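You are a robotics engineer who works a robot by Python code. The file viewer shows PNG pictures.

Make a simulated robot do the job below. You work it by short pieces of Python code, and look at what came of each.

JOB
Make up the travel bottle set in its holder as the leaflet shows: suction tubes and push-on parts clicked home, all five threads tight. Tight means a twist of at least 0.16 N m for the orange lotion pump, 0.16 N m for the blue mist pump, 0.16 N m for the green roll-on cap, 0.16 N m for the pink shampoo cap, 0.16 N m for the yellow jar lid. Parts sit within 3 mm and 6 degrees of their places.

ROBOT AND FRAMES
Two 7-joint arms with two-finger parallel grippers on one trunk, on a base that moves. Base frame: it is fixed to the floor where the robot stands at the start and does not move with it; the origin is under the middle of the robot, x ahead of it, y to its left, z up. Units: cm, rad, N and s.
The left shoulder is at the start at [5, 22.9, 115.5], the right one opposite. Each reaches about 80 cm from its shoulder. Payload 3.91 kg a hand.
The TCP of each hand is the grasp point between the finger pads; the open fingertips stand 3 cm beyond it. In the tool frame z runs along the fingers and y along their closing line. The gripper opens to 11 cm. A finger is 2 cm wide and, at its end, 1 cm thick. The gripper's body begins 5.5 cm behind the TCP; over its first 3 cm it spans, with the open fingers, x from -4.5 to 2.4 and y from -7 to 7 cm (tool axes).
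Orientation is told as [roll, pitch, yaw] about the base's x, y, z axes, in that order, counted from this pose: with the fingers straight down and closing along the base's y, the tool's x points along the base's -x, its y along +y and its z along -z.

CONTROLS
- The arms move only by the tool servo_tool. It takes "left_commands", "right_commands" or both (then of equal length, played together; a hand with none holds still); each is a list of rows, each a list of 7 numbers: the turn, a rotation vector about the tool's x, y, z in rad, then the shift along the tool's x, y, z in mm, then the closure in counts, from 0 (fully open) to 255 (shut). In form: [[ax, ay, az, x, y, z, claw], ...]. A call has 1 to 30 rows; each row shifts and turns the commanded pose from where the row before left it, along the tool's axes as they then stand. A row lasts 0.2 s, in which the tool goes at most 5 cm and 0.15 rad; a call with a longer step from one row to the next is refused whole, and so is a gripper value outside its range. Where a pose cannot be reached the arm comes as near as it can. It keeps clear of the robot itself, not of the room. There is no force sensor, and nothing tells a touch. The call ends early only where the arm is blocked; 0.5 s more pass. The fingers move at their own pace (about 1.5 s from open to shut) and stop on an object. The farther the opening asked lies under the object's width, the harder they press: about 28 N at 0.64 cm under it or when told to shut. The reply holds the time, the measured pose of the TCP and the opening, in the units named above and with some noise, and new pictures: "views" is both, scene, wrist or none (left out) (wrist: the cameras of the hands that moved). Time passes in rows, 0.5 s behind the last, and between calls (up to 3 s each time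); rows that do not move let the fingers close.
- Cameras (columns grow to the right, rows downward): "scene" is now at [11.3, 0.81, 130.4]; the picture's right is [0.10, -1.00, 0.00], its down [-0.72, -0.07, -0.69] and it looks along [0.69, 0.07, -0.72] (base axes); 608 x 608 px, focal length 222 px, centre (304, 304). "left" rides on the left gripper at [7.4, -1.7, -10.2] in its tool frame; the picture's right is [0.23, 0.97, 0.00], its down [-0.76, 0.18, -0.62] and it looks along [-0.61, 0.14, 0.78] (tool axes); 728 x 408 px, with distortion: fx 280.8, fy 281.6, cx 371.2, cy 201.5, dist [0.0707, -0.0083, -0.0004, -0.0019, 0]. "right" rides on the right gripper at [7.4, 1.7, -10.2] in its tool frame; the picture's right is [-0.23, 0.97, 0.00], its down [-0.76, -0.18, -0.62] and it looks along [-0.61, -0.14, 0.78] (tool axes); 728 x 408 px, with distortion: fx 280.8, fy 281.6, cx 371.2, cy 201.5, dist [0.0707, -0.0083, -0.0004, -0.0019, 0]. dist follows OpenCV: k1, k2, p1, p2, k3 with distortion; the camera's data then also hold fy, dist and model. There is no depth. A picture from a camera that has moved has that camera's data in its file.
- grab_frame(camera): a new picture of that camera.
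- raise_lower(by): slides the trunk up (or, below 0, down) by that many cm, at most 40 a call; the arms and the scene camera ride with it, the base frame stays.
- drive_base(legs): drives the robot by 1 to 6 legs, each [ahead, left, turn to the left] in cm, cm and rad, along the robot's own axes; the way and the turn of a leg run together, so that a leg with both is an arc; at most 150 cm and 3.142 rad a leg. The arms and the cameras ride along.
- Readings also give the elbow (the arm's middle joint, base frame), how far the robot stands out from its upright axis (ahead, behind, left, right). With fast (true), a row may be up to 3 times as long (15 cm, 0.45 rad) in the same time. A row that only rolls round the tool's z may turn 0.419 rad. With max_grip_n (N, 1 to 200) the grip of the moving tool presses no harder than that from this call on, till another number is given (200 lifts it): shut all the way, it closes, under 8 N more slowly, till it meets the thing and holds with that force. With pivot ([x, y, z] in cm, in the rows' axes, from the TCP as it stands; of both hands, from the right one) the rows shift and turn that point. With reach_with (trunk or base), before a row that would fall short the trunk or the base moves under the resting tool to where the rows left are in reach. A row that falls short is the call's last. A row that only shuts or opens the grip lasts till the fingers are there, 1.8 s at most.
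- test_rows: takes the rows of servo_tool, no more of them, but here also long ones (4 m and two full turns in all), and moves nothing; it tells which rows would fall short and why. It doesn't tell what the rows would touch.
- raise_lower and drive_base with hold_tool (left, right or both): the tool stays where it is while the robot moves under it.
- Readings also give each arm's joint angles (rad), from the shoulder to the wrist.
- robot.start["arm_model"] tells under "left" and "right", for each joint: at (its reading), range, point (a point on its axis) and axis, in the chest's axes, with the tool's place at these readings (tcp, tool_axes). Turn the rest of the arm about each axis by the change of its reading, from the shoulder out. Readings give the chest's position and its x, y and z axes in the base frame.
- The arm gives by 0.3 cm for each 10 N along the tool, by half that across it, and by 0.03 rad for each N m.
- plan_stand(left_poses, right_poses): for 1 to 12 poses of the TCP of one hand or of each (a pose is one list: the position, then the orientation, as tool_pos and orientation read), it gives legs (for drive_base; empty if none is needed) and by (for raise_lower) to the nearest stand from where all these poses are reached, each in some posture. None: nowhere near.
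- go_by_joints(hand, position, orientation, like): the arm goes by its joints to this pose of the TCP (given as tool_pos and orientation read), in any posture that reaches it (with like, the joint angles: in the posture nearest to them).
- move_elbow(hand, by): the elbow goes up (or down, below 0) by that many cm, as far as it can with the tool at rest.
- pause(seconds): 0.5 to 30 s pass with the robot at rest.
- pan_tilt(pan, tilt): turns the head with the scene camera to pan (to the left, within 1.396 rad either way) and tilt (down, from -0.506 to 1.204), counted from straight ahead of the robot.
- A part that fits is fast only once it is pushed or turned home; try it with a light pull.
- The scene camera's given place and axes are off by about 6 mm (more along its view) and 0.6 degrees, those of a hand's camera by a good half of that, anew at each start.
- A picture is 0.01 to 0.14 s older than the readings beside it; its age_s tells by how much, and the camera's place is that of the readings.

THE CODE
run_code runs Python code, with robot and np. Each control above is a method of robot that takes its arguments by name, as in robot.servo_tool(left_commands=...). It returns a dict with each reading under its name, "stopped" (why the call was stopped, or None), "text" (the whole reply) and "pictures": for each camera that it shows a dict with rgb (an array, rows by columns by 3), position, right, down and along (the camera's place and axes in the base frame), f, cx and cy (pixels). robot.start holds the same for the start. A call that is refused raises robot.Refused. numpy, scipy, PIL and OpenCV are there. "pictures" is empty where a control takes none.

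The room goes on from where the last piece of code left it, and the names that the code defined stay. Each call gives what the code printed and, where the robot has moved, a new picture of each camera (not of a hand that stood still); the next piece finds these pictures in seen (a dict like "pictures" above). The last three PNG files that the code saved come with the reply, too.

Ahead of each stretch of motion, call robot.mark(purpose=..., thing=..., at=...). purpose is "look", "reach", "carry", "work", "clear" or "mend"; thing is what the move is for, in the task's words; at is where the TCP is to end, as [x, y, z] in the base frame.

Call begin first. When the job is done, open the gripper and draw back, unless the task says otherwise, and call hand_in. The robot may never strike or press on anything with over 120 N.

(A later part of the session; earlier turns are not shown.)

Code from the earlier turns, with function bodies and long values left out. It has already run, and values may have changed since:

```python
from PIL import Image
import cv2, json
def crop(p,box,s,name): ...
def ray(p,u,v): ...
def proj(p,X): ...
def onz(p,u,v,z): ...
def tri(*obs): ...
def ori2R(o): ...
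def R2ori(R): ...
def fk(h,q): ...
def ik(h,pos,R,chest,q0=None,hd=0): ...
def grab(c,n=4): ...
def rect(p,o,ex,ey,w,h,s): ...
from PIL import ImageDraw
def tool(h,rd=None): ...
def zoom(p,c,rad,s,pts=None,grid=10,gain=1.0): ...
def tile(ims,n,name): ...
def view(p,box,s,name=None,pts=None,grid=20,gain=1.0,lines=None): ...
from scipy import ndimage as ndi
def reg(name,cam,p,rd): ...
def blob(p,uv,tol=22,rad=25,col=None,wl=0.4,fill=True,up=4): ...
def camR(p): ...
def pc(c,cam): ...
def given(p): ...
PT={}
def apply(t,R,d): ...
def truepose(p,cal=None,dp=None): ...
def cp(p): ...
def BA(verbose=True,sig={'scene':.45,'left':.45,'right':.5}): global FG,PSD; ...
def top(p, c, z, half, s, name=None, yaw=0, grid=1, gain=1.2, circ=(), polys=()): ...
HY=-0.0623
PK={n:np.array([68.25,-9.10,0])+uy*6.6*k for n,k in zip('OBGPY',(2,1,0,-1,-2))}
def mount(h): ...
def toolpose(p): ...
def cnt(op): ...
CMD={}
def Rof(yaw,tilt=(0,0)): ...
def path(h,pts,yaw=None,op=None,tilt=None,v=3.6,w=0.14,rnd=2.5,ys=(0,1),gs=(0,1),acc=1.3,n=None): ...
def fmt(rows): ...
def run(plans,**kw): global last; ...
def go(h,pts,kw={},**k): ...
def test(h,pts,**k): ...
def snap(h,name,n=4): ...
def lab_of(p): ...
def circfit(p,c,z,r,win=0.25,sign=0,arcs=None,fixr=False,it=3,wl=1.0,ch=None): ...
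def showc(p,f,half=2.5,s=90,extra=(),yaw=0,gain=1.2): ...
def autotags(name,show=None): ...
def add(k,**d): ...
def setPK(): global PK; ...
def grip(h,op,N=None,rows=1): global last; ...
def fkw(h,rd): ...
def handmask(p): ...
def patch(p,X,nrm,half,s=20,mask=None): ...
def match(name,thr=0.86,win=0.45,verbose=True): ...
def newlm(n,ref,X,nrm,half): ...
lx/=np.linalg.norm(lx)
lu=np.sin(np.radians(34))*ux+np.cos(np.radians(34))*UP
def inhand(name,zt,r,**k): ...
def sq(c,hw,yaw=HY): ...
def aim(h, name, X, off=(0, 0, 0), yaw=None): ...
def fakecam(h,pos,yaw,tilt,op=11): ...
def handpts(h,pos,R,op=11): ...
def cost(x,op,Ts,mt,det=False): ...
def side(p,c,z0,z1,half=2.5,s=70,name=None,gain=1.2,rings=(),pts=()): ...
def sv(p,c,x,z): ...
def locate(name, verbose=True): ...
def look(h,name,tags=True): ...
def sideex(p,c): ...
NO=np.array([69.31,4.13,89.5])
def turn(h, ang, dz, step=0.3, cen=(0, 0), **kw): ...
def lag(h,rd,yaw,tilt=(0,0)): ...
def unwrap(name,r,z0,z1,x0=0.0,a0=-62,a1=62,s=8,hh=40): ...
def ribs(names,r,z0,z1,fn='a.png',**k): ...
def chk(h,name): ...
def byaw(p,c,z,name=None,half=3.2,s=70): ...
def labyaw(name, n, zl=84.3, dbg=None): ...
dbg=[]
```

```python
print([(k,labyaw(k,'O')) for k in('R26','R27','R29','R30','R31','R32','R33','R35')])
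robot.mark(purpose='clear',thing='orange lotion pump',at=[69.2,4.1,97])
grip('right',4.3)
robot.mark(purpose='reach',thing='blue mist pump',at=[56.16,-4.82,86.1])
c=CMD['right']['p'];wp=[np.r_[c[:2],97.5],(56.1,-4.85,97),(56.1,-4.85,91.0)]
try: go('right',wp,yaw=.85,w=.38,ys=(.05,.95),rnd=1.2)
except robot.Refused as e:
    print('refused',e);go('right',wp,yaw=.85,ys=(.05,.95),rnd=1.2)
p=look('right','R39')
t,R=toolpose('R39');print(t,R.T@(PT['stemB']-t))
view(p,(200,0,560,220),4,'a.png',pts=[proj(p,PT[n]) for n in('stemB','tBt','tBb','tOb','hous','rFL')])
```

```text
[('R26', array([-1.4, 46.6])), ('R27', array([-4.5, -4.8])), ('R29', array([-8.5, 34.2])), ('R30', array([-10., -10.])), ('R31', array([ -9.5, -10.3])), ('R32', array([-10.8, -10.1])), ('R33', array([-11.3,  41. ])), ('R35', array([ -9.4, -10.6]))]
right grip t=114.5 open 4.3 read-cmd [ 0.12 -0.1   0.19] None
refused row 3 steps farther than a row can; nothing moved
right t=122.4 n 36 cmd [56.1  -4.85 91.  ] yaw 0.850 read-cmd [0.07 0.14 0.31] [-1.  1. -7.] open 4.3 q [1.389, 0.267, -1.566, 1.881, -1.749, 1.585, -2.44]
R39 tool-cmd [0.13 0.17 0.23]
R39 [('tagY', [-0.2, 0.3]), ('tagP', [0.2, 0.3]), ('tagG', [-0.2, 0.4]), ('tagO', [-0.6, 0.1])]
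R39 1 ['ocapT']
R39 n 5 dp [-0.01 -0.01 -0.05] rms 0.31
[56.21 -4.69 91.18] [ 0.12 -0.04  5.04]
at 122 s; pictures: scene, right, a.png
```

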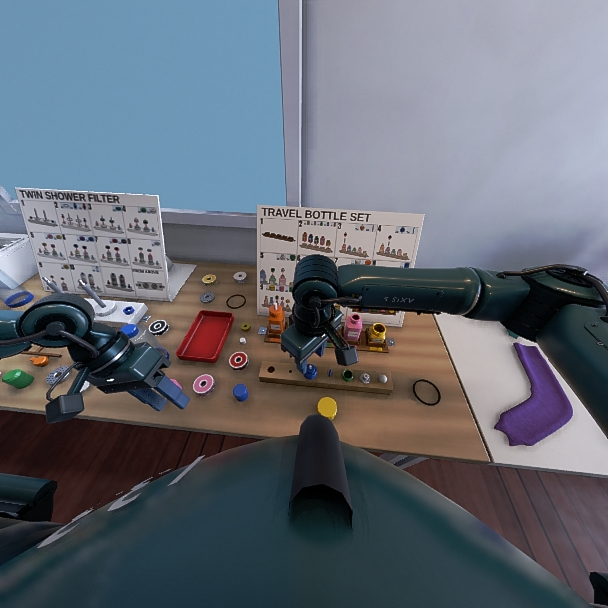

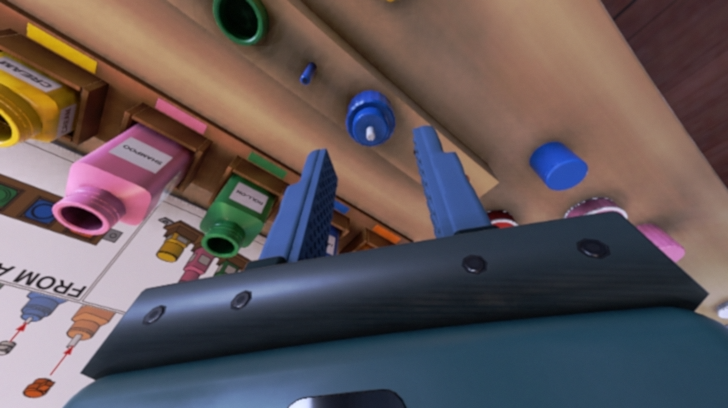

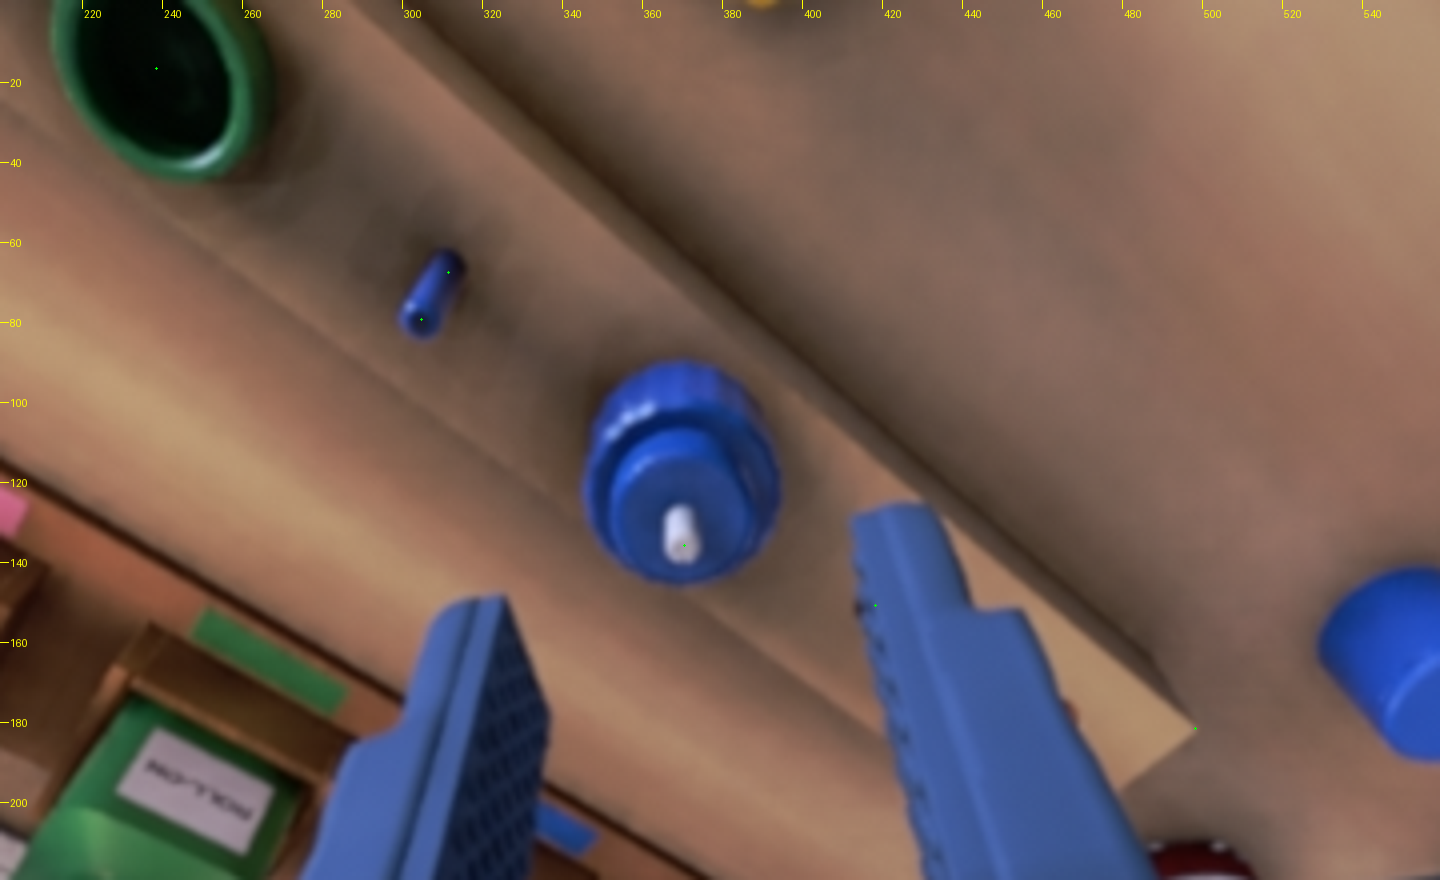

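```python
add('R39',tBt=(304.3,79.3),tBb=(311.3,66.3),stemB=(369.8,135.7),rFL=(498,181.3));locate('R39')
g=aim('right','R39',[56.16,-4.82,86.2])
go('right',[g+[0,0,2.2],g],v=2,op=4.0,rnd=.6)
grip('right',0,N=25)
p=look('right','R40');t,R=toolpose('R40');print(t);zB=t[2]
fb=inhand('R40',zB-85.25,1.05,win=.15,arcs=[(-30,130)]);print(fb['tool'],fb['r'],fb['inl'])
fs=inhand('R40',zB-86.14,.22,win=.12,arcs=[(-60,150)]);print(fs['tool'],fs['r'],fs['inl'])
robot.mark(purpose='carry',thing='blue mist pump',at=[55.9,-9.3,90.2])
c=CMD['right']['p'];g=aim('right','R40',np.r_[PT['tBt'][:2],85.23+.6+2.0+(zB-82.8)],off=[.05,0,0])
go('right',[np.r_[c[:2],g[2]+.6],g+[0,0,.6],g],v=2,acc=.7,rnd=.5)
p=look('right','R41');q=look('left','L18')
t,R=toolpose('R41');hs=zB-82.8+2.0;sp=t+R@np.array([.1,0,hs]);print('socket',sp,'tube',PT['tBt'],'tool-frame diff',R.T@(PT['tBt']-sp))
tile([side(q,PT['tBt'],82,89,2,90,pts=[PT['tBt'],PT['tBb'],sp]),view(p,(322,80,422,205),5,pts=proj(p,[PT['tBt'],PT['tBb'],sp]),grid=10)],2,'a.png')
```

```text
R39 n 9 dp [-0.03  0.02 -0.03] rms 0.37
right t=123.7 n 4 cmd [56.06 -5.01 86.  ] yaw 0.850 read-cmd [0.14 0.21 0.2 ] [-0.  3. -7.] open 3.97 q [1.312, 0.269, -1.644, 1.843, -1.848, 1.504, -2.459]
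right grip t=124.4 open 2.99 read-cmd [0.13 0.22 0.18] None
R40 tool-cmd [0.14 0.24 0.13]
R40 [('tagP', [3.3, 0.8]), ('tagG', [1.6, 0.5])]
R40 0 []
R40 n 2 dp [-0.02 -0.1   0.05] rms 0.19
[56.18 -4.88 86.18]
[-0.09  0.02  0.93] 1.0234177828416449 0.875
[-0.06  0.02  0.04] 0.25697183762350556 1.0
right t=126.3 n 8 cmd [55.79 -9.4  91.03] yaw 0.850 read-cmd [ 0.21 -0.02  0.25] [-1.  2. -5.] open 2.99 q [1.395, 0.421, -1.567, 1.988, -1.744, 1.574, -2.487]
R41 tool-cmd [0.23 0.04 0.26]
R41 [('tagY', [-1.2, -0.0]), ('tagP', [-0.8, -0.1]), ('tagB', [-0.8, -0.0])]
R41 1 []
R41 n 4 dp [-0.02  0.04 -0.01] rms 0.10
L18 tool-cmd [-0.07  0.   -0.16]
L18 [('tagY', [-0.4, 0.3]), ('tagG', [-0.5, 0.1])]
L18 1 ['pink']
L18 n 3 dp [ 0.    0.02 -0.01] rms 0.12
socket [55.92 -9.39 85.9 ] tube [55.88 -9.31 85.23] tool-frame diff [-0.03  0.08  0.67]
at 126 s; pictures: scene, right, a.png
```

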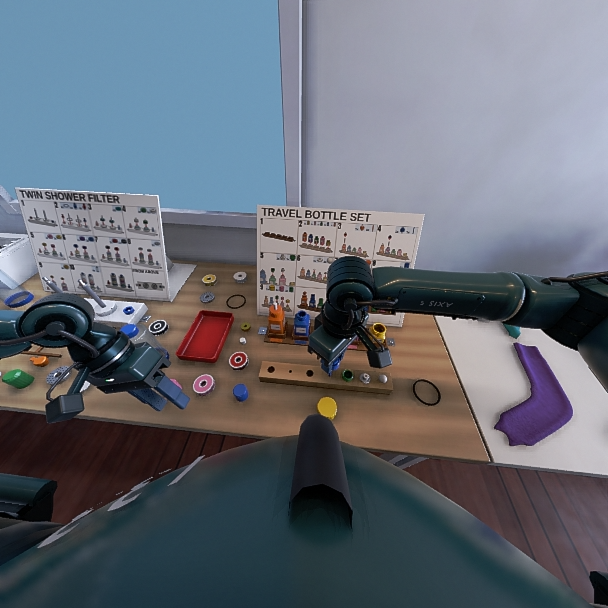

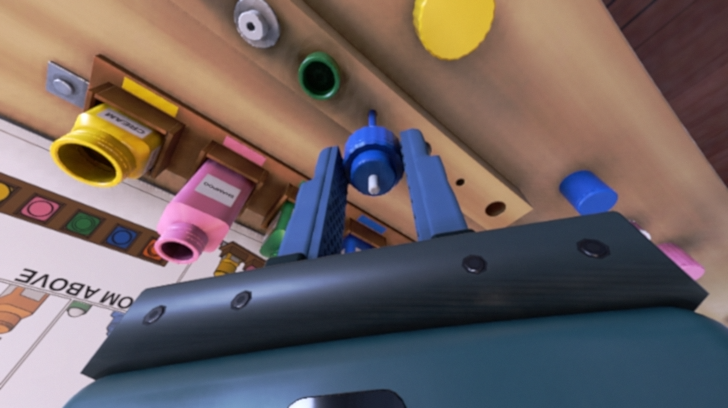

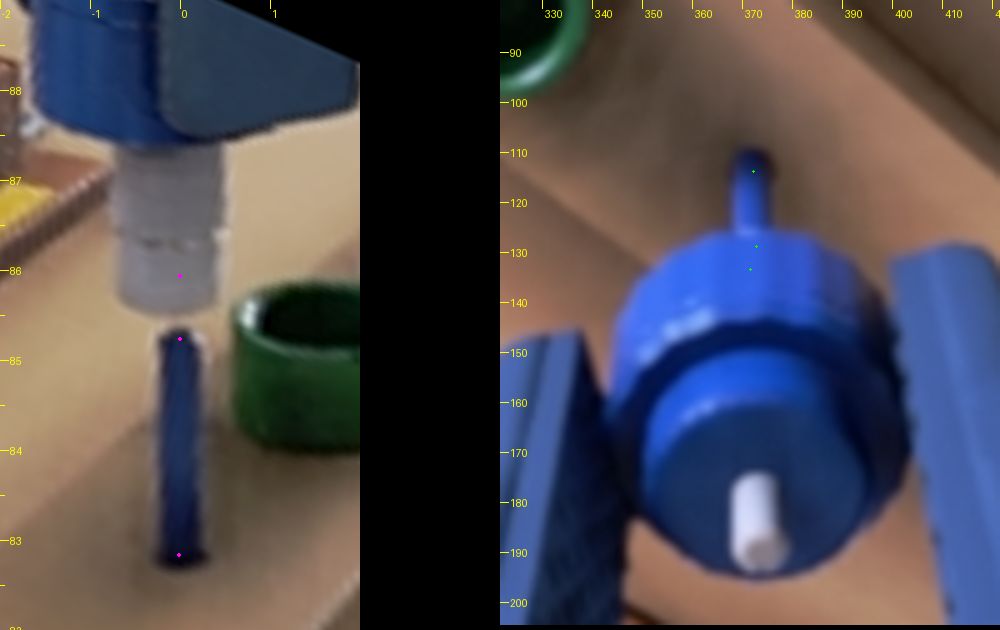

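```python
ex=sideex(q,PT['tBt']);ty=R[:,1]*[1,1,0];held=np.array([-.04,0,0]);hs+=.12
d=np.linalg.solve(np.array([ex[:2],ty[:2]]),[.14,.06]);print(d)
go('right',[CMD['right']['p']+np.r_[d,-.42]],v=.4,acc=.3)
p=look('right','R42');q=look('left','L19')
t,R=toolpose('R42');sp=t+R@(held+[0,0,hs]);print('socket',sp,'tube',PT['tBt'],'tool-frame diff',R.T@(PT['tBt']-sp))
tile([side(q,PT['tBt'],82.5,87.5,1.5,100,pts=[PT['tBt'],sp]),view(p,(342,90,402,160),7,pts=proj(p,[PT['tBt'],PT['tBb'],sp]),grid=10)],2,'a.png')
```

```text
[-0.13 -0.05]
right t=127.2 n 2 cmd [55.67 -9.45 90.61] yaw 0.850 read-cmd [0.13 0.1  0.34] [-1.  1. -8.] open 2.99 q [1.372, 0.421, -1.559, 1.991, -1.763, 1.583, -2.484]
R42 tool-cmd [0.14 0.14 0.24]
R42 [('tagY', [-0.6, -0.2]), ('tagP', [-0.2, -0.3]), ('tagB', [-0.4, -0.3])]
R42 1 []
R42 n 4 dp [-0.    0.02  0.01] rms 0.12
L19 tool-cmd [-0.07  0.01 -0.16]
L19 [('tagY', [-0.4, 0.2]), ('tagG', [-0.6, -0.0])]
L19 1 ['pink']
L19 n 3 dp [ 0.01  0.02 -0.02] rms 0.13
socket [55.82 -9.27 85.36] tube [55.88 -9.31 85.23] tool-frame diff [-0.01 -0.07  0.13]
at 127 s; pictures: scene, right, a.png
```

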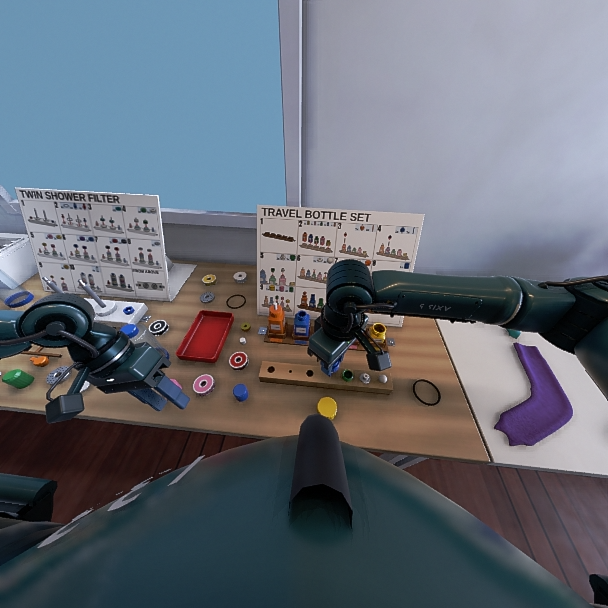

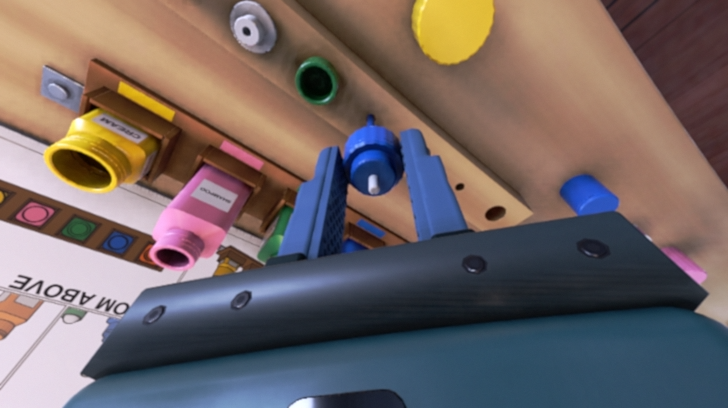

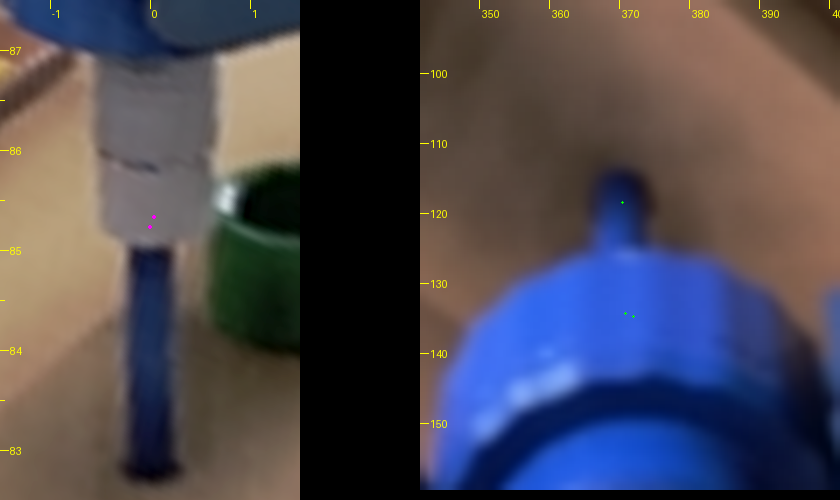

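```python
robot.mark(purpose='work',thing='blue suction tube',at=[55.88,-9.31,89.9])
d=np.linalg.solve(np.array([ex[:2],ty[:2]]),[-.02,-.05])
c=CMD['right']['p']+np.r_[d,0]
go('right',[c+[0,0,-.06],c+[0,0,-1.45]],v=.3,acc=.2,rnd=.04)
p=look('right','R43');q=look('left','L20')
t,R=toolpose('R43');sp=t+R@(held+[0,0,hs]);print('socket',sp,'tube',PT['tBt'],'tool-frame diff',R.T@(PT['tBt']-sp))
tile([side(q,PT['tBt'],82.5,87.5,1.5,100,pts=[PT['tBt'],sp]),view(p,(332,105,412,205),5,grid=10)],2,'a.png')
```

```text
right t=128.9 n 6 cmd [55.7  -9.48 89.16] yaw 0.850 read-cmd [0.29 0.28 0.97] [ 3. -4. -5.] open 2.99 q [1.358, 0.421, -1.573, 1.984, -1.787, 1.566, -2.491]
R43 tool-cmd [0.25 0.28 0.95]
R43 [('tagY', [-0.0, 1.3]), ('tagP', [0.3, 1.0]), ('tagB', [0.2, 0.8])]
R43 1 []
R43 n 4 dp [-0.02 -0.04 -0.06] rms 0.13
L20 tool-cmd [-0.11  0.02 -0.17]
L20 [('tagP', [-0.5, -0.2]), ('tagG', [-0.8, 0.0])]
L20 1 ['pink']
L20 n 3 dp [ 0.01  0.01 -0.02] rms 0.13
socket [55.98 -9.2  84.54] tube [55.88 -9.31 85.23] tool-frame diff [ 0.14  0.   -0.69]
at 129 s; pictures: scene, right, a.png
```

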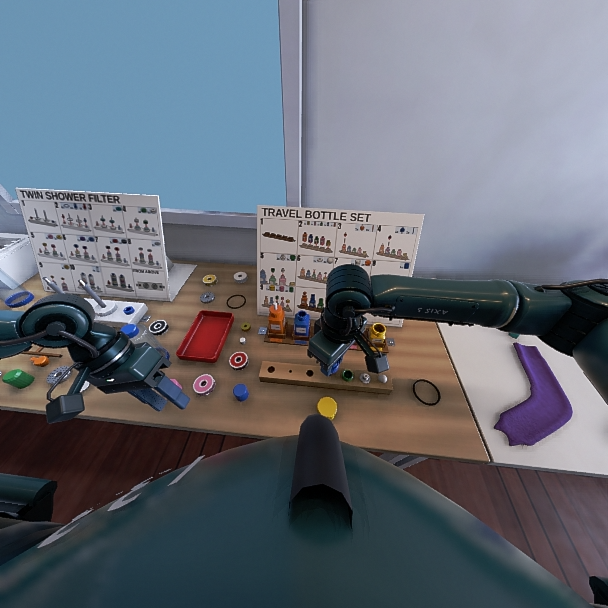

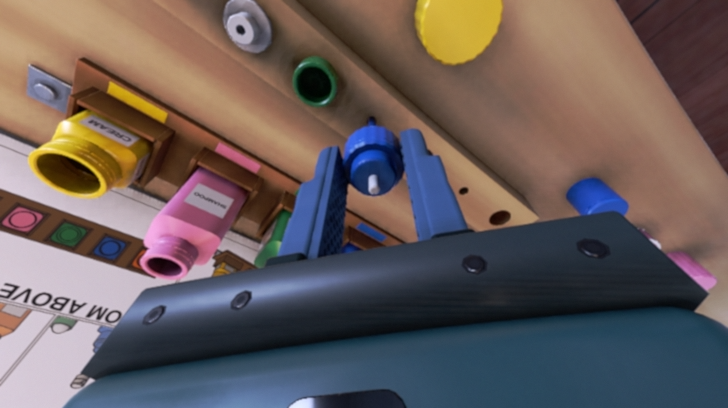

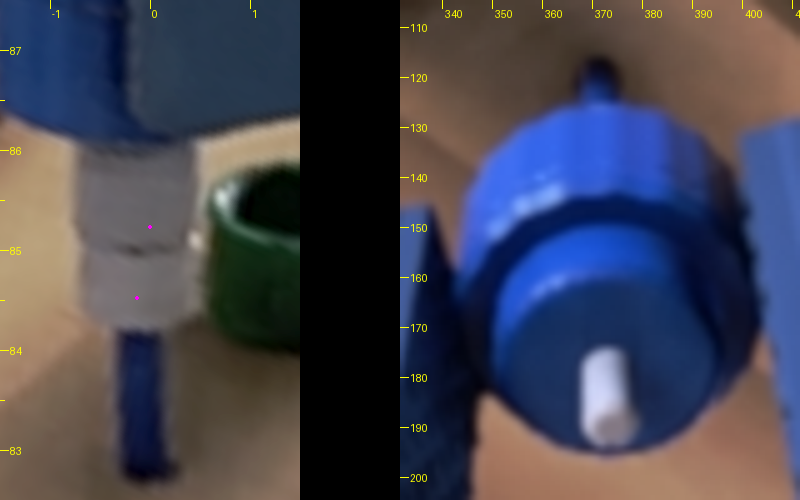

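```python
robot.mark(purpose='carry',thing='blue mist pump with its suction tube',at=[68.85,-2.5,91])
c=CMD['right']['p']
go('right',[np.r_[c[:2]+[.04,0],94]],v=1.5,acc=.6)
p=look('right','R44');q=look('left','L21')
t,R=toolpose('R44');sp=t+R@(held+[0,0,hs]);tip=t+R@(held+[0,0,9.65]);print('socket',sp,tip)
tile([side(q,PT['tBt'],82.3,90,1.5,80,pts=[sp,tip]),view(p,(332,80,412,205),5,pts=proj(p,[tip]),grid=10)],3,'a.png')
```

```text
right t=130.4 n 6 cmd [55.74 -9.48 94.  ] yaw 0.850 read-cmd [0.04 0.19 0.34] [-0.  4. -7.] open 2.99 q [1.428, 0.419, -1.506, 2.005, -1.684, 1.632, -2.473]
R44 tool-cmd [0.03 0.2  0.25]
R44 [('tagY', [0.3, -1.0]), ('tagP', [0.5, -1.0]), ('tagB', [0.1, -0.9])]
R44 4 ['ocapT']
R44 n 7 dp [ 0.06  0.01 -0.01] rms 0.27
L21 tool-cmd [-0.07  0.01 -0.15]
L21 [('tagY', [-0.6, 0.2]), ('tagG', [-0.7, 0.0])]
L21 1 ['pink']
L21 n 3 dp [ 0.01  0.02 -0.02] rms 0.12
socket [55.86 -9.26 88.74] [55.85 -9.27 84.59]
at 130 s; pictures: scene, right, a.png
```

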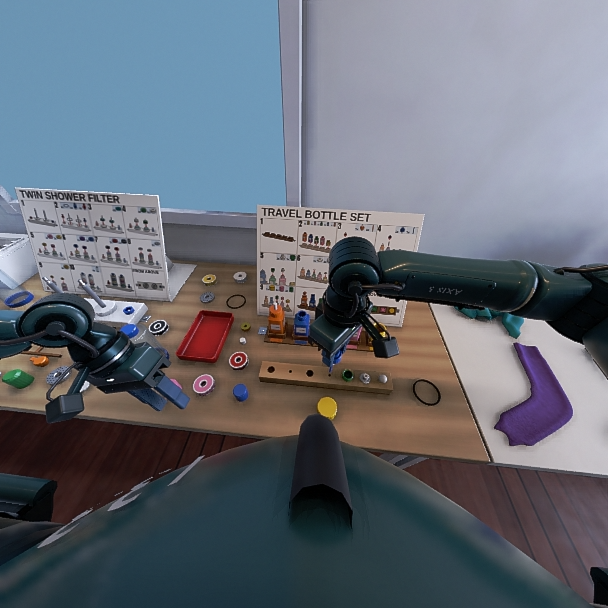

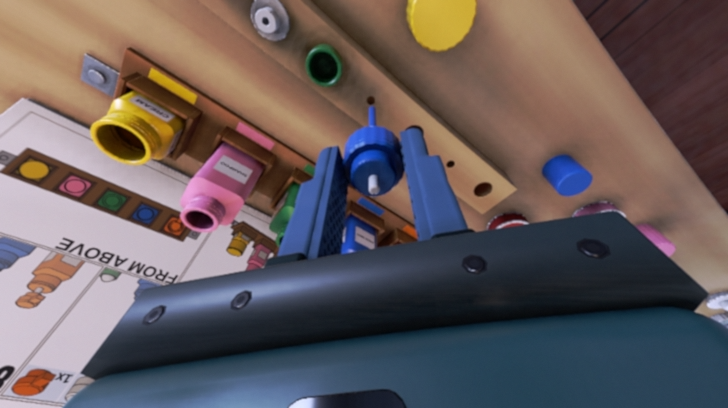

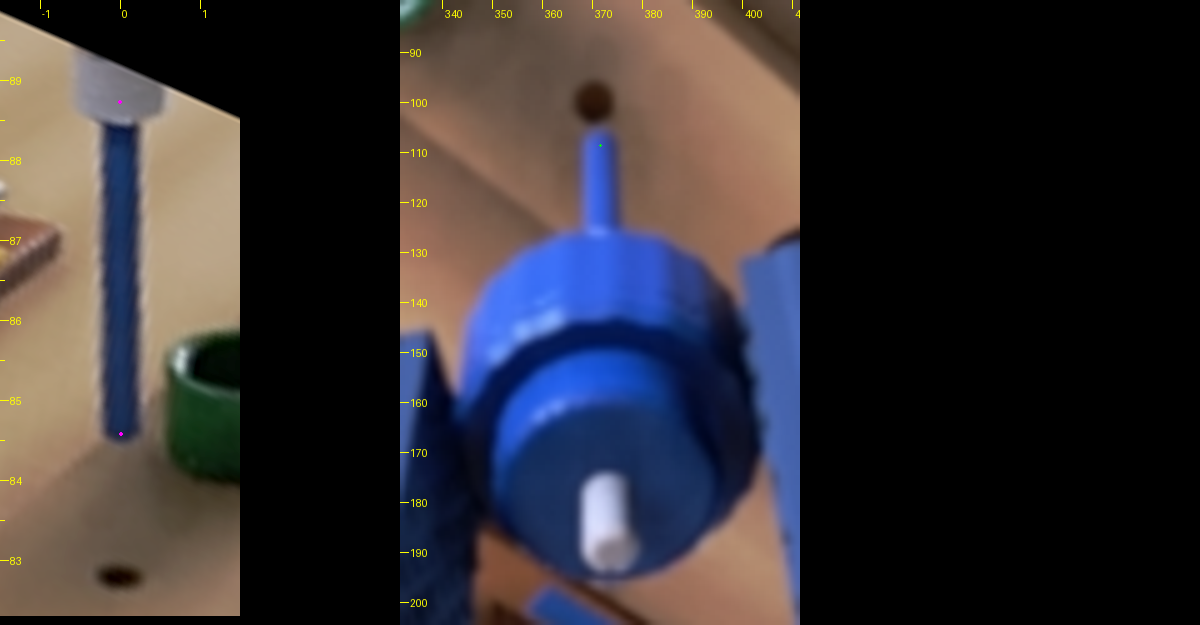

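```python
g=aim('right','R44',np.r_[PT['nB'][:2],98.6],off=held)
c=CMD['right']['p']
go('right',[np.r_[c[:2],99.8],g+[0,0,1.4],g],rnd=1.0,v=3)
p=look('right','R45')
f=circfit(p,PT['nB'],88.7,.88,win=.2,sign=1,arcs=[(70,380)]);print(f['c'],f['r'],f['inl'],PT['nB'])
t,R=toolpose('R45');print('tool',t,'neck in tool',R.T@(f['c']-t))
tile([showc(p,f,2.5,80,yaw=.85,gain=1.5)],2,'a.png')
```

```text
right t=132.6 n 9 cmd [68.68 -2.73 98.36] yaw 0.850 read-cmd [-0.03  0.3   0.2 ] [-2.  3. -7.] open 2.99 q [1.536, 0.084, -1.461, 1.319, -1.63, 1.667, -2.822]
R45 tool-cmd [0.03 0.25 0.2 ]
R45 [('tagB', [-0.5, 0.7]), ('tagO', [-0.4, 0.6])]
R45 5 ['nut', 'red', 'pink']
R45 n 7 dp [-0.05  0.02 -0.01] rms 0.12
[68.87 -2.45 88.7 ] 0.8822453242355501 0.8974358974358975 [68.81 -2.49 88.79]
tool [68.65 -2.46 98.55] neck in tool [-0.17 -0.16  9.85]
at 133 s; pictures: scene, right, a.png
```

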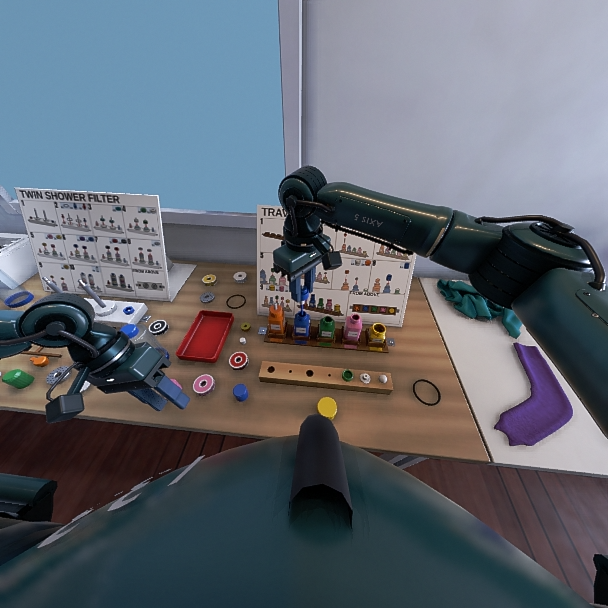

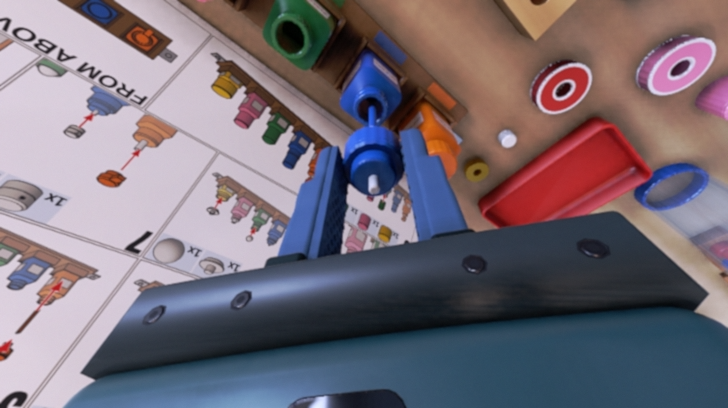

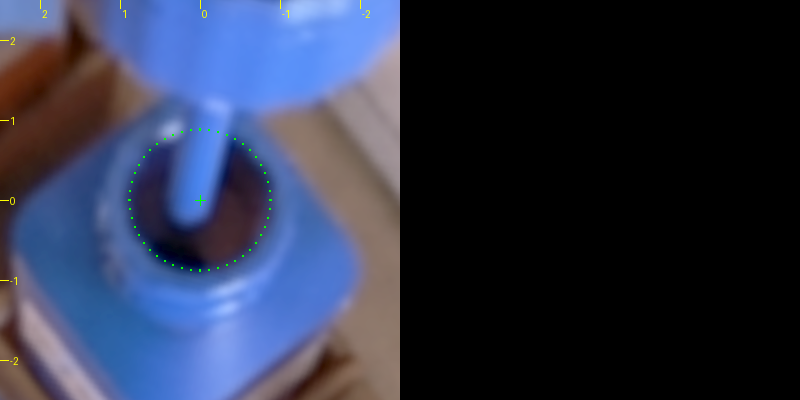

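```python
add('R45',nB=f['uv']);NB=np.array([68.85,-2.47,88.7])
g=aim('right','R45',np.r_[NB[:2],92.45],off=held)
go('right',[g+[0,0,4],g],v=1.6,acc=.6,rnd=.5)
p=look('right','R46')
t,R=toolpose('R46');print('tool',t,'neck in tool',R.T@(NB-t))
lo=PT['lfG']-lx*((PT['lfG']-PT['lfBL'])@lx)-lu*((PT['lfG']-PT['lfBL'])@lu)
def leaf(k,x0,x1,u0,u1,s): return Image.fromarray(rect(cp(k),lo+lu*u1+lx*x0,lx,-lu,x1-x0,u1-u0,s))
leaf('R45',18,33,8,27,50).save('a.png')
```

```text
right t=134.4 n 6 cmd [68.85 -2.76 92.26] yaw 0.850 read-cmd [0.22 0.06 0.22] [-0.  4. -7.] open 2.99 q [1.443, 0.087, -1.529, 1.3, -1.7, 1.567, -2.841]
R46 tool-cmd [0.13 0.09 0.18]
R46 [('tagB', [-0.5, 0.1]), ('tagO', [-0.3, 0.2])]
R46 3 ['nut', 'red']
R46 n 5 dp [-0.02  0.01  0.03] rms 0.11
tool [68.95 -2.66 92.47] neck in tool [-0.09  0.2   3.77]
at 134 s; pictures: scene, right, a.png
```

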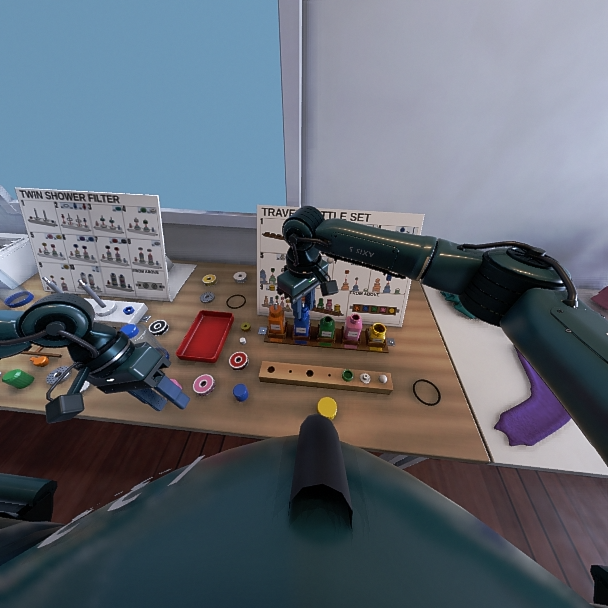

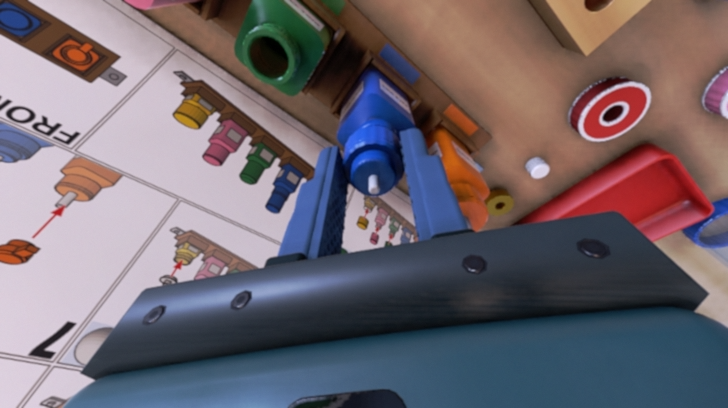

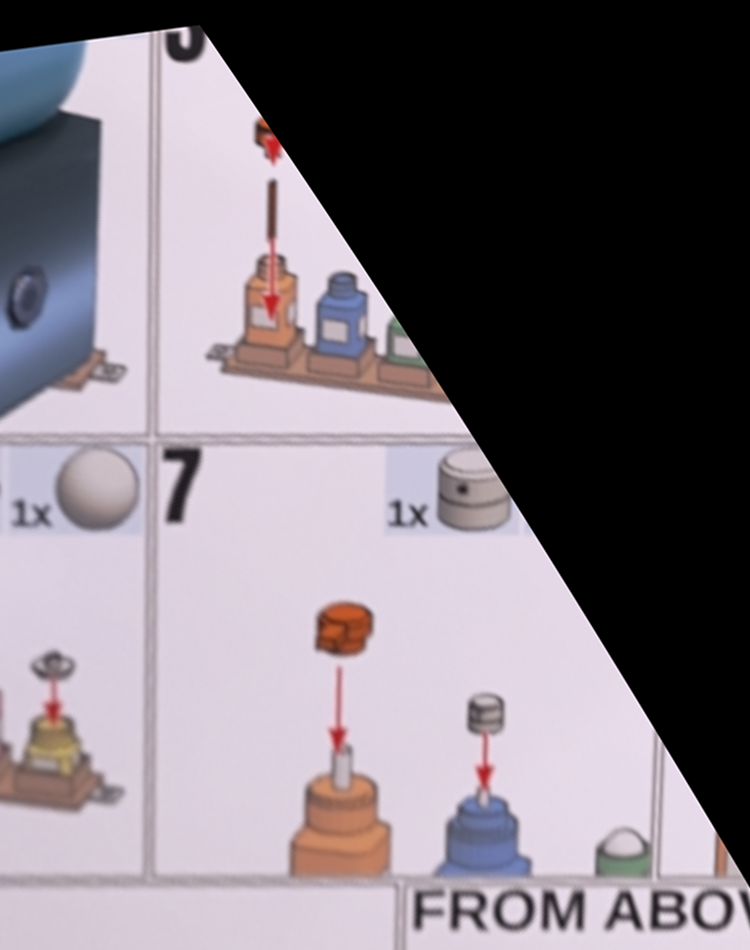

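```python
robot.mark(purpose='work',thing='blue mist pump',at=[68.85,-2.47,90.9])
d=R@np.array([-.05,.17,0]);d[2]=0
c=CMD['right']['p']+d
go('right',[c+[0,0,-.15],c+[0,0,-1.35]],v=.35,acc=.25,rnd=.08)
p=chk('right','R47');t,R=toolpose('R47');print('neck in tool',R.T@(NB-t))
```

```text
right t=135.8 n 6 cmd [68.75 -2.61 90.91] yaw 0.850 read-cmd [-0.04  0.16  0.55] [-2.  3. -7.] open 2.99 q [1.428, 0.08, -1.541, 1.297, -1.712, 1.552, -2.838]
R47 tool-cmd [-0.02  0.2   0.54]
R47 2 ['nut', 'red']
R47 n 2 dp [ 0.04 -0.    0.01] rms 0.08
   tool [68.77 -2.42 91.46] lag [-1.7  1.4 -4.8]
neck in tool [-0.02 -0.09  2.76]
at 136 s; pictures: scene, right
```

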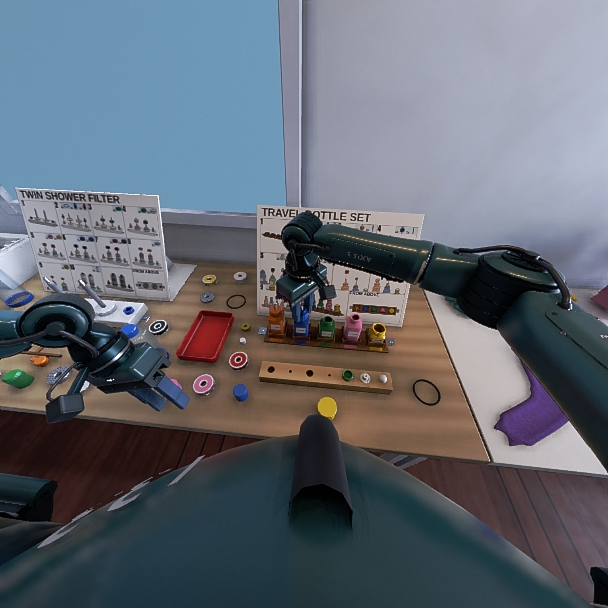

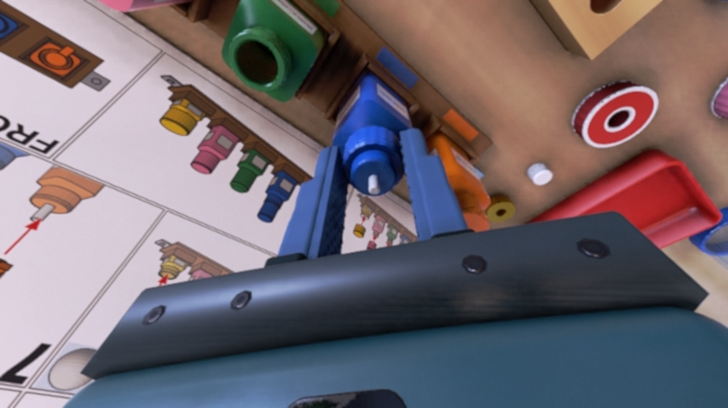

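```python
turn('right',5.8,.22,step=.36)
p=chk('right','R48');t,R=toolpose('R48');print('neck in tool',R.T@(NB-t),labyaw('R48','B'))
ribs(['R47','R48'],1.5,2.3,3.2)
tile([view(cp(k),(332,105,412,205),4,grid=10) for k in('R47','R48')],3,'b.png')
```

```text
right t=139.8 n 18 cmd [68.75 -2.61 90.69] yaw -4.950 read-cmd [ 0.03 -0.03  0.54] [ 2. -4. -8.] open 2.99 q [1.15, 0.021, -1.136, 1.306, -2.108, 1.826, 2.866]
R48 tool-cmd [0.03 0.01 0.53]
R48 7 ['red', 'ocapT']
R48 n 7 dp [0.   0.11 0.01] rms 0.61
   tool [68.79 -2.49 91.24] lag [ 2.6 -4.2 -6.4]
neck in tool [-0.02 -0.04  2.54] [-9.3 -9.7]
at 140 s; pictures: scene, right, a.png, b.png
```

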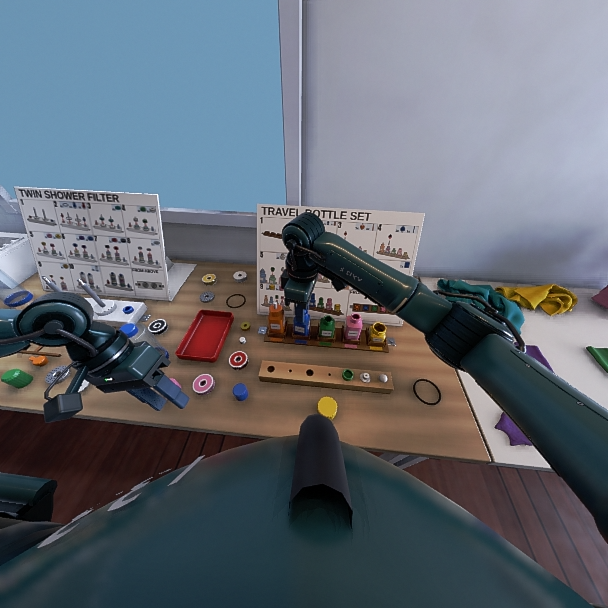

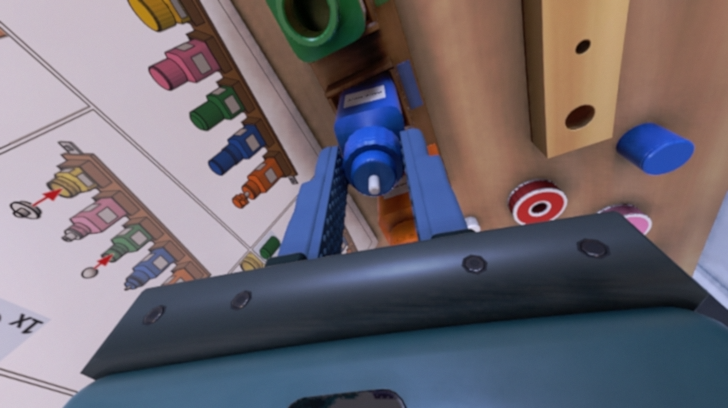

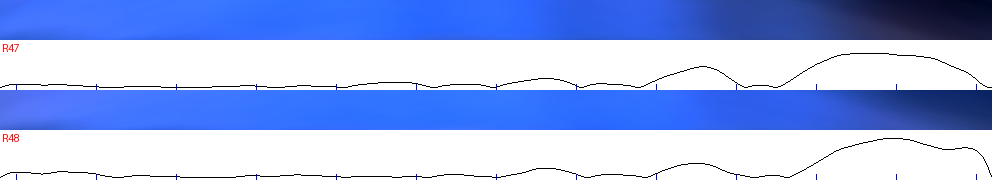

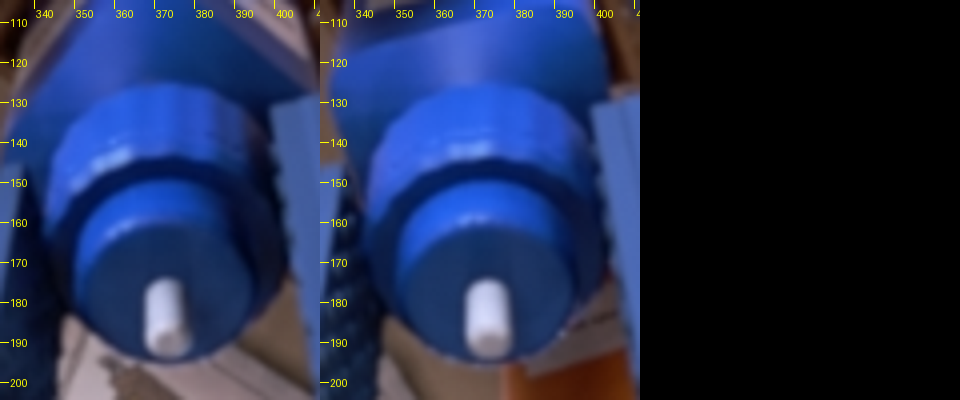

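```python
grip('right',4.0)
turn('right',-5.8,-.25,step=.41)
grip('right',0,N=25)
chk('right','R49')
turn('right',5.8,.33,step=.36)
p=chk('right','R50');t,R=toolpose('R50');print('neck in tool',R.T@(NB-t),labyaw('R50','B'))
ribs(['R49','R50'],1.5,2.3,3.2)
tile([view(cp(k),(332,105,412,205),4,grid=10) for k in('R49','R50')],3,'b.png')
```

```text
right grip t=140.3 open 4.0 read-cmd [0.04 0.11 0.34] None
right t=143.9 n 16 cmd [68.75 -2.61 90.94] yaw 0.850 read-cmd [0.11 0.09 0.52] [-3. -2. -4.] open 4.0 q [1.443, 0.087, -1.559, 1.307, -1.698, 1.539, -2.833]
right grip t=144.7 open 3.04 read-cmd [0.12 0.08 0.53] None
R49 tool-cmd [0.04 0.05 0.52]
R49 2 ['nut', 'red']
R49 n 2 dp [-0.06  0.01 -0.  ] rms 0.08
   tool [68.73 -2.56 91.45] lag [-2.3 -3.6 -3.8]
right t=149.0 n 18 cmd [68.75 -2.61 90.61] yaw -4.950 read-cmd [-0.    0.02  0.71] [ -3.  -8. -10.] open 3.04 q [1.148, 0.021, -1.136, 1.311, -2.114, 1.831, 2.873]
R50 tool-cmd [0.01 0.1  0.59]
R50 6 ['ocapT']
R50 n 6 dp [-0.03 -0.03 -0.08] rms 0.54
   tool [68.74 -2.55 91.12] lag [ -2.8  -7.  -10.8]
neck in tool [-0.11 -0.06  2.42] [-9.3 -9.5]
at 149 s; pictures: scene, a.png, b.png
```

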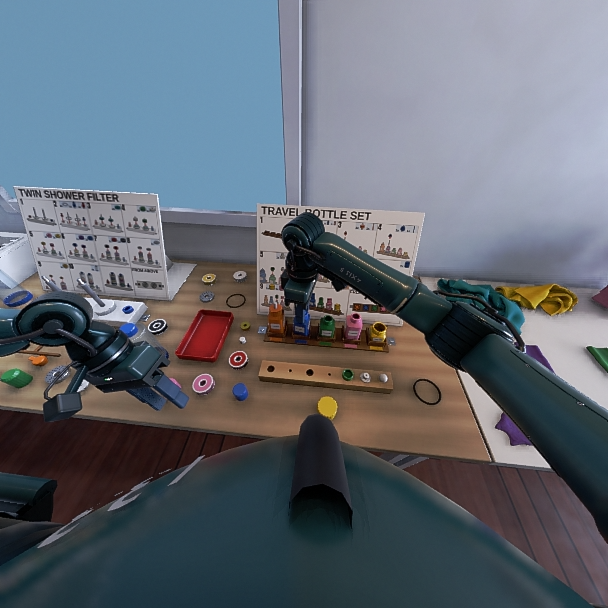

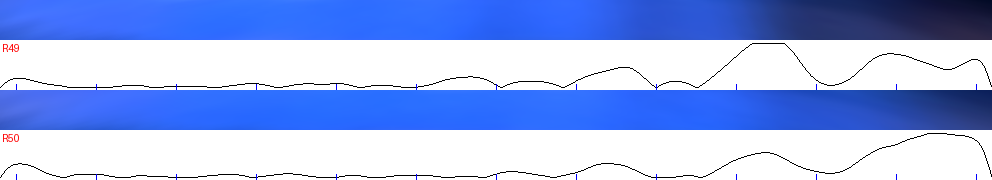

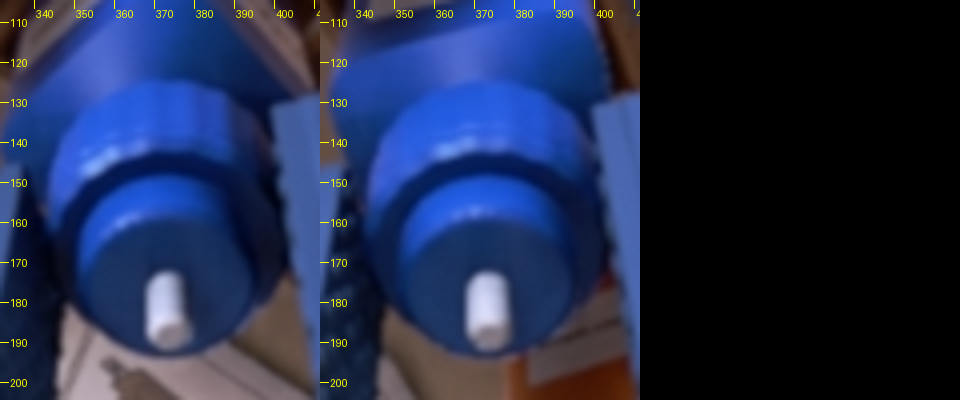

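```python
grip('right',4.0)
turn('right',-5.8,0,step=.41)
grip('right',0,N=25)
chk('right','R51')
turn('right',1.25,.08)
chk('right','R52')
turn('right',.157,0,step=.1)
p=chk('right','R53');t,R=toolpose('R53');print('neck in tool',R.T@(NB-t),labyaw('R53','B'))
ribs(['R51','R52','R53'],1.5,2.3,3.2)
tile([view(cp(k),(332,105,412,205),4,grid=10,gain=1.3) for k in('R51','R52','R53')],3,'b.png')
```

```text
right grip t=149.5 open 4.04 read-cmd [ 0.04 -0.06  0.49] None
right t=153.1 n 16 cmd [68.75 -2.61 90.61] yaw 0.850 read-cmd [0.11 0.06 0.33] [-1. -1. -7.] open 4.04 q [1.443, 0.086, -1.569, 1.3, -1.691, 1.529, -2.838]
right grip t=153.8 open 3.03 read-cmd [0.12 0.06 0.34] None
R51 tool-cmd [0.07 0.09 0.29]
R51 2 ['nut', 'red']
R51 n 2 dp [-0.02  0.    0.03] rms 0.08
   tool [68.79 -2.51 90.93] lag [  0.9   0.  -12. ]
right t=155.6 n 6 cmd [68.75 -2.61 90.53] yaw -0.400 read-cmd [0.08 0.11 0.39] [ 4. -1. -5.] open 2.99 q [1.393, 0.086, -1.503, 1.3, -1.754, 1.571, -1.595]
R52 tool-cmd [0.1  0.07 0.39]
R52 4 []
R52 n 4 dp [-0.08  0.   -0.01] rms 0.12
   tool [68.77 -2.54 90.91] lag [ 2.5  0.2 -6.4]
right t=156.5 n 3 cmd [68.75 -2.61 90.53] yaw -0.557 read-cmd [-0.03  0.06  0.37] [ 4.  0. -2.] open 3.01 q [1.388, 0.086, -1.496, 1.306, -1.761, 1.574, -1.44]
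R53 tool-cmd [-0.02  0.12  0.35]
R53 7 []
R53 n 7 dp [-0.04 -0.04  0.06] rms 0.13
   tool [68.69 -2.54 90.93] lag [ 5.1 -1.5  0.2]
neck in tool [-0.11  0.14  2.23] [-9.4 -9.2]
at 157 s; pictures: scene, right, a.png, b.png
```

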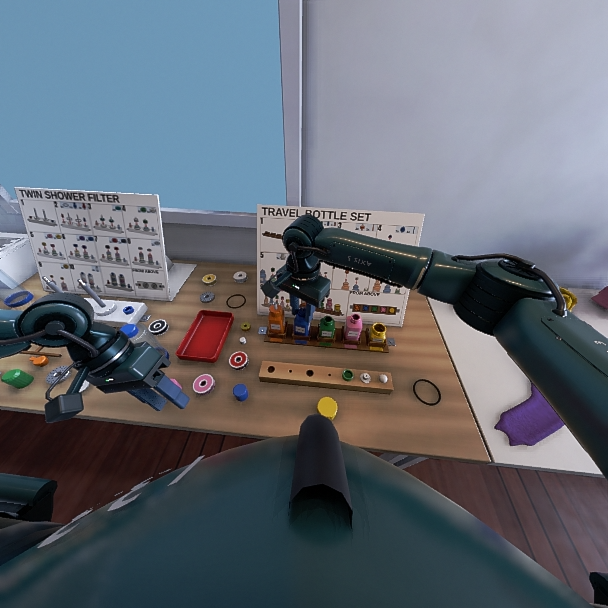

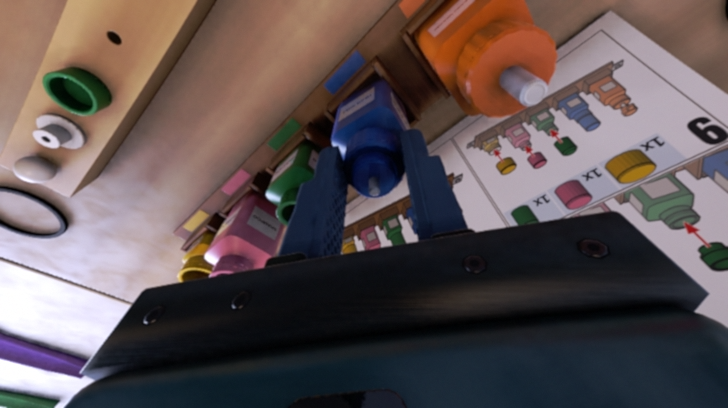

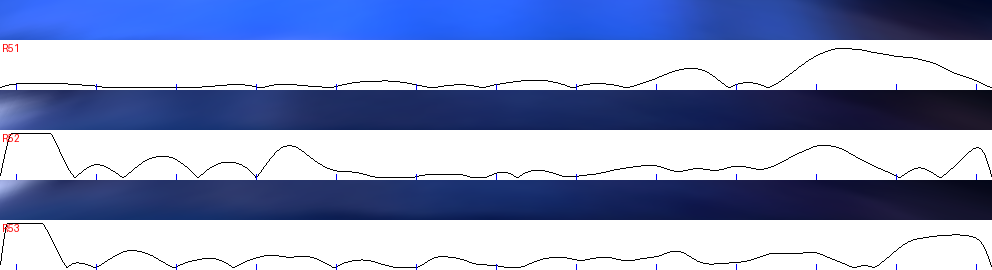

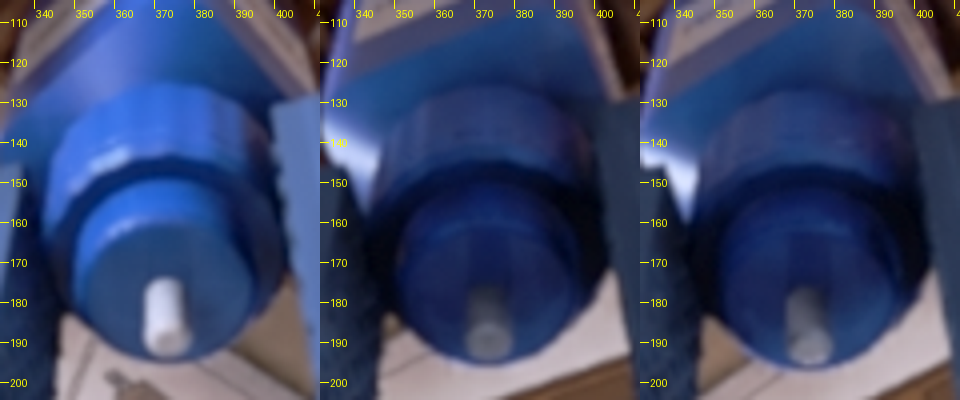

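```python
def ribs2(names,r,z0,z1,fn='a.png',**k):
    rows=[]
    for n in names:
        a=unwrap(n,r,z0,z1,hh=60,**k);g=np.log(a.sum(2)+5);g=g-ndi.gaussian_filter1d(g,45,axis=1);g=ndi.gaussian_filter(g,(6,3));g/=np.percentile(np.abs(g[:,100:-150]),95)
        im=Image.fromarray(np.clip(128+100*g,0,255).astype(np.uint8)).convert('RGB');D=ImageDraw.Draw(im);D.text((2,2),n,fill='red')
        for xx in range(0,a.shape[1],72):D.line([xx,54,xx,60],fill='red')
        rows.append(im)
    tile(rows,1,fn)
ribs2(['R47','R48','R49','R50','R51','R52','R53'],1.5,2.2,3.2)
tile([view(cp(k),(335,115,410,205),8,grid=10,gain=2.2) for k in('R52','R53')],3,'b.png')
```

```text
at 157 s; pictures: a.png, b.png
```

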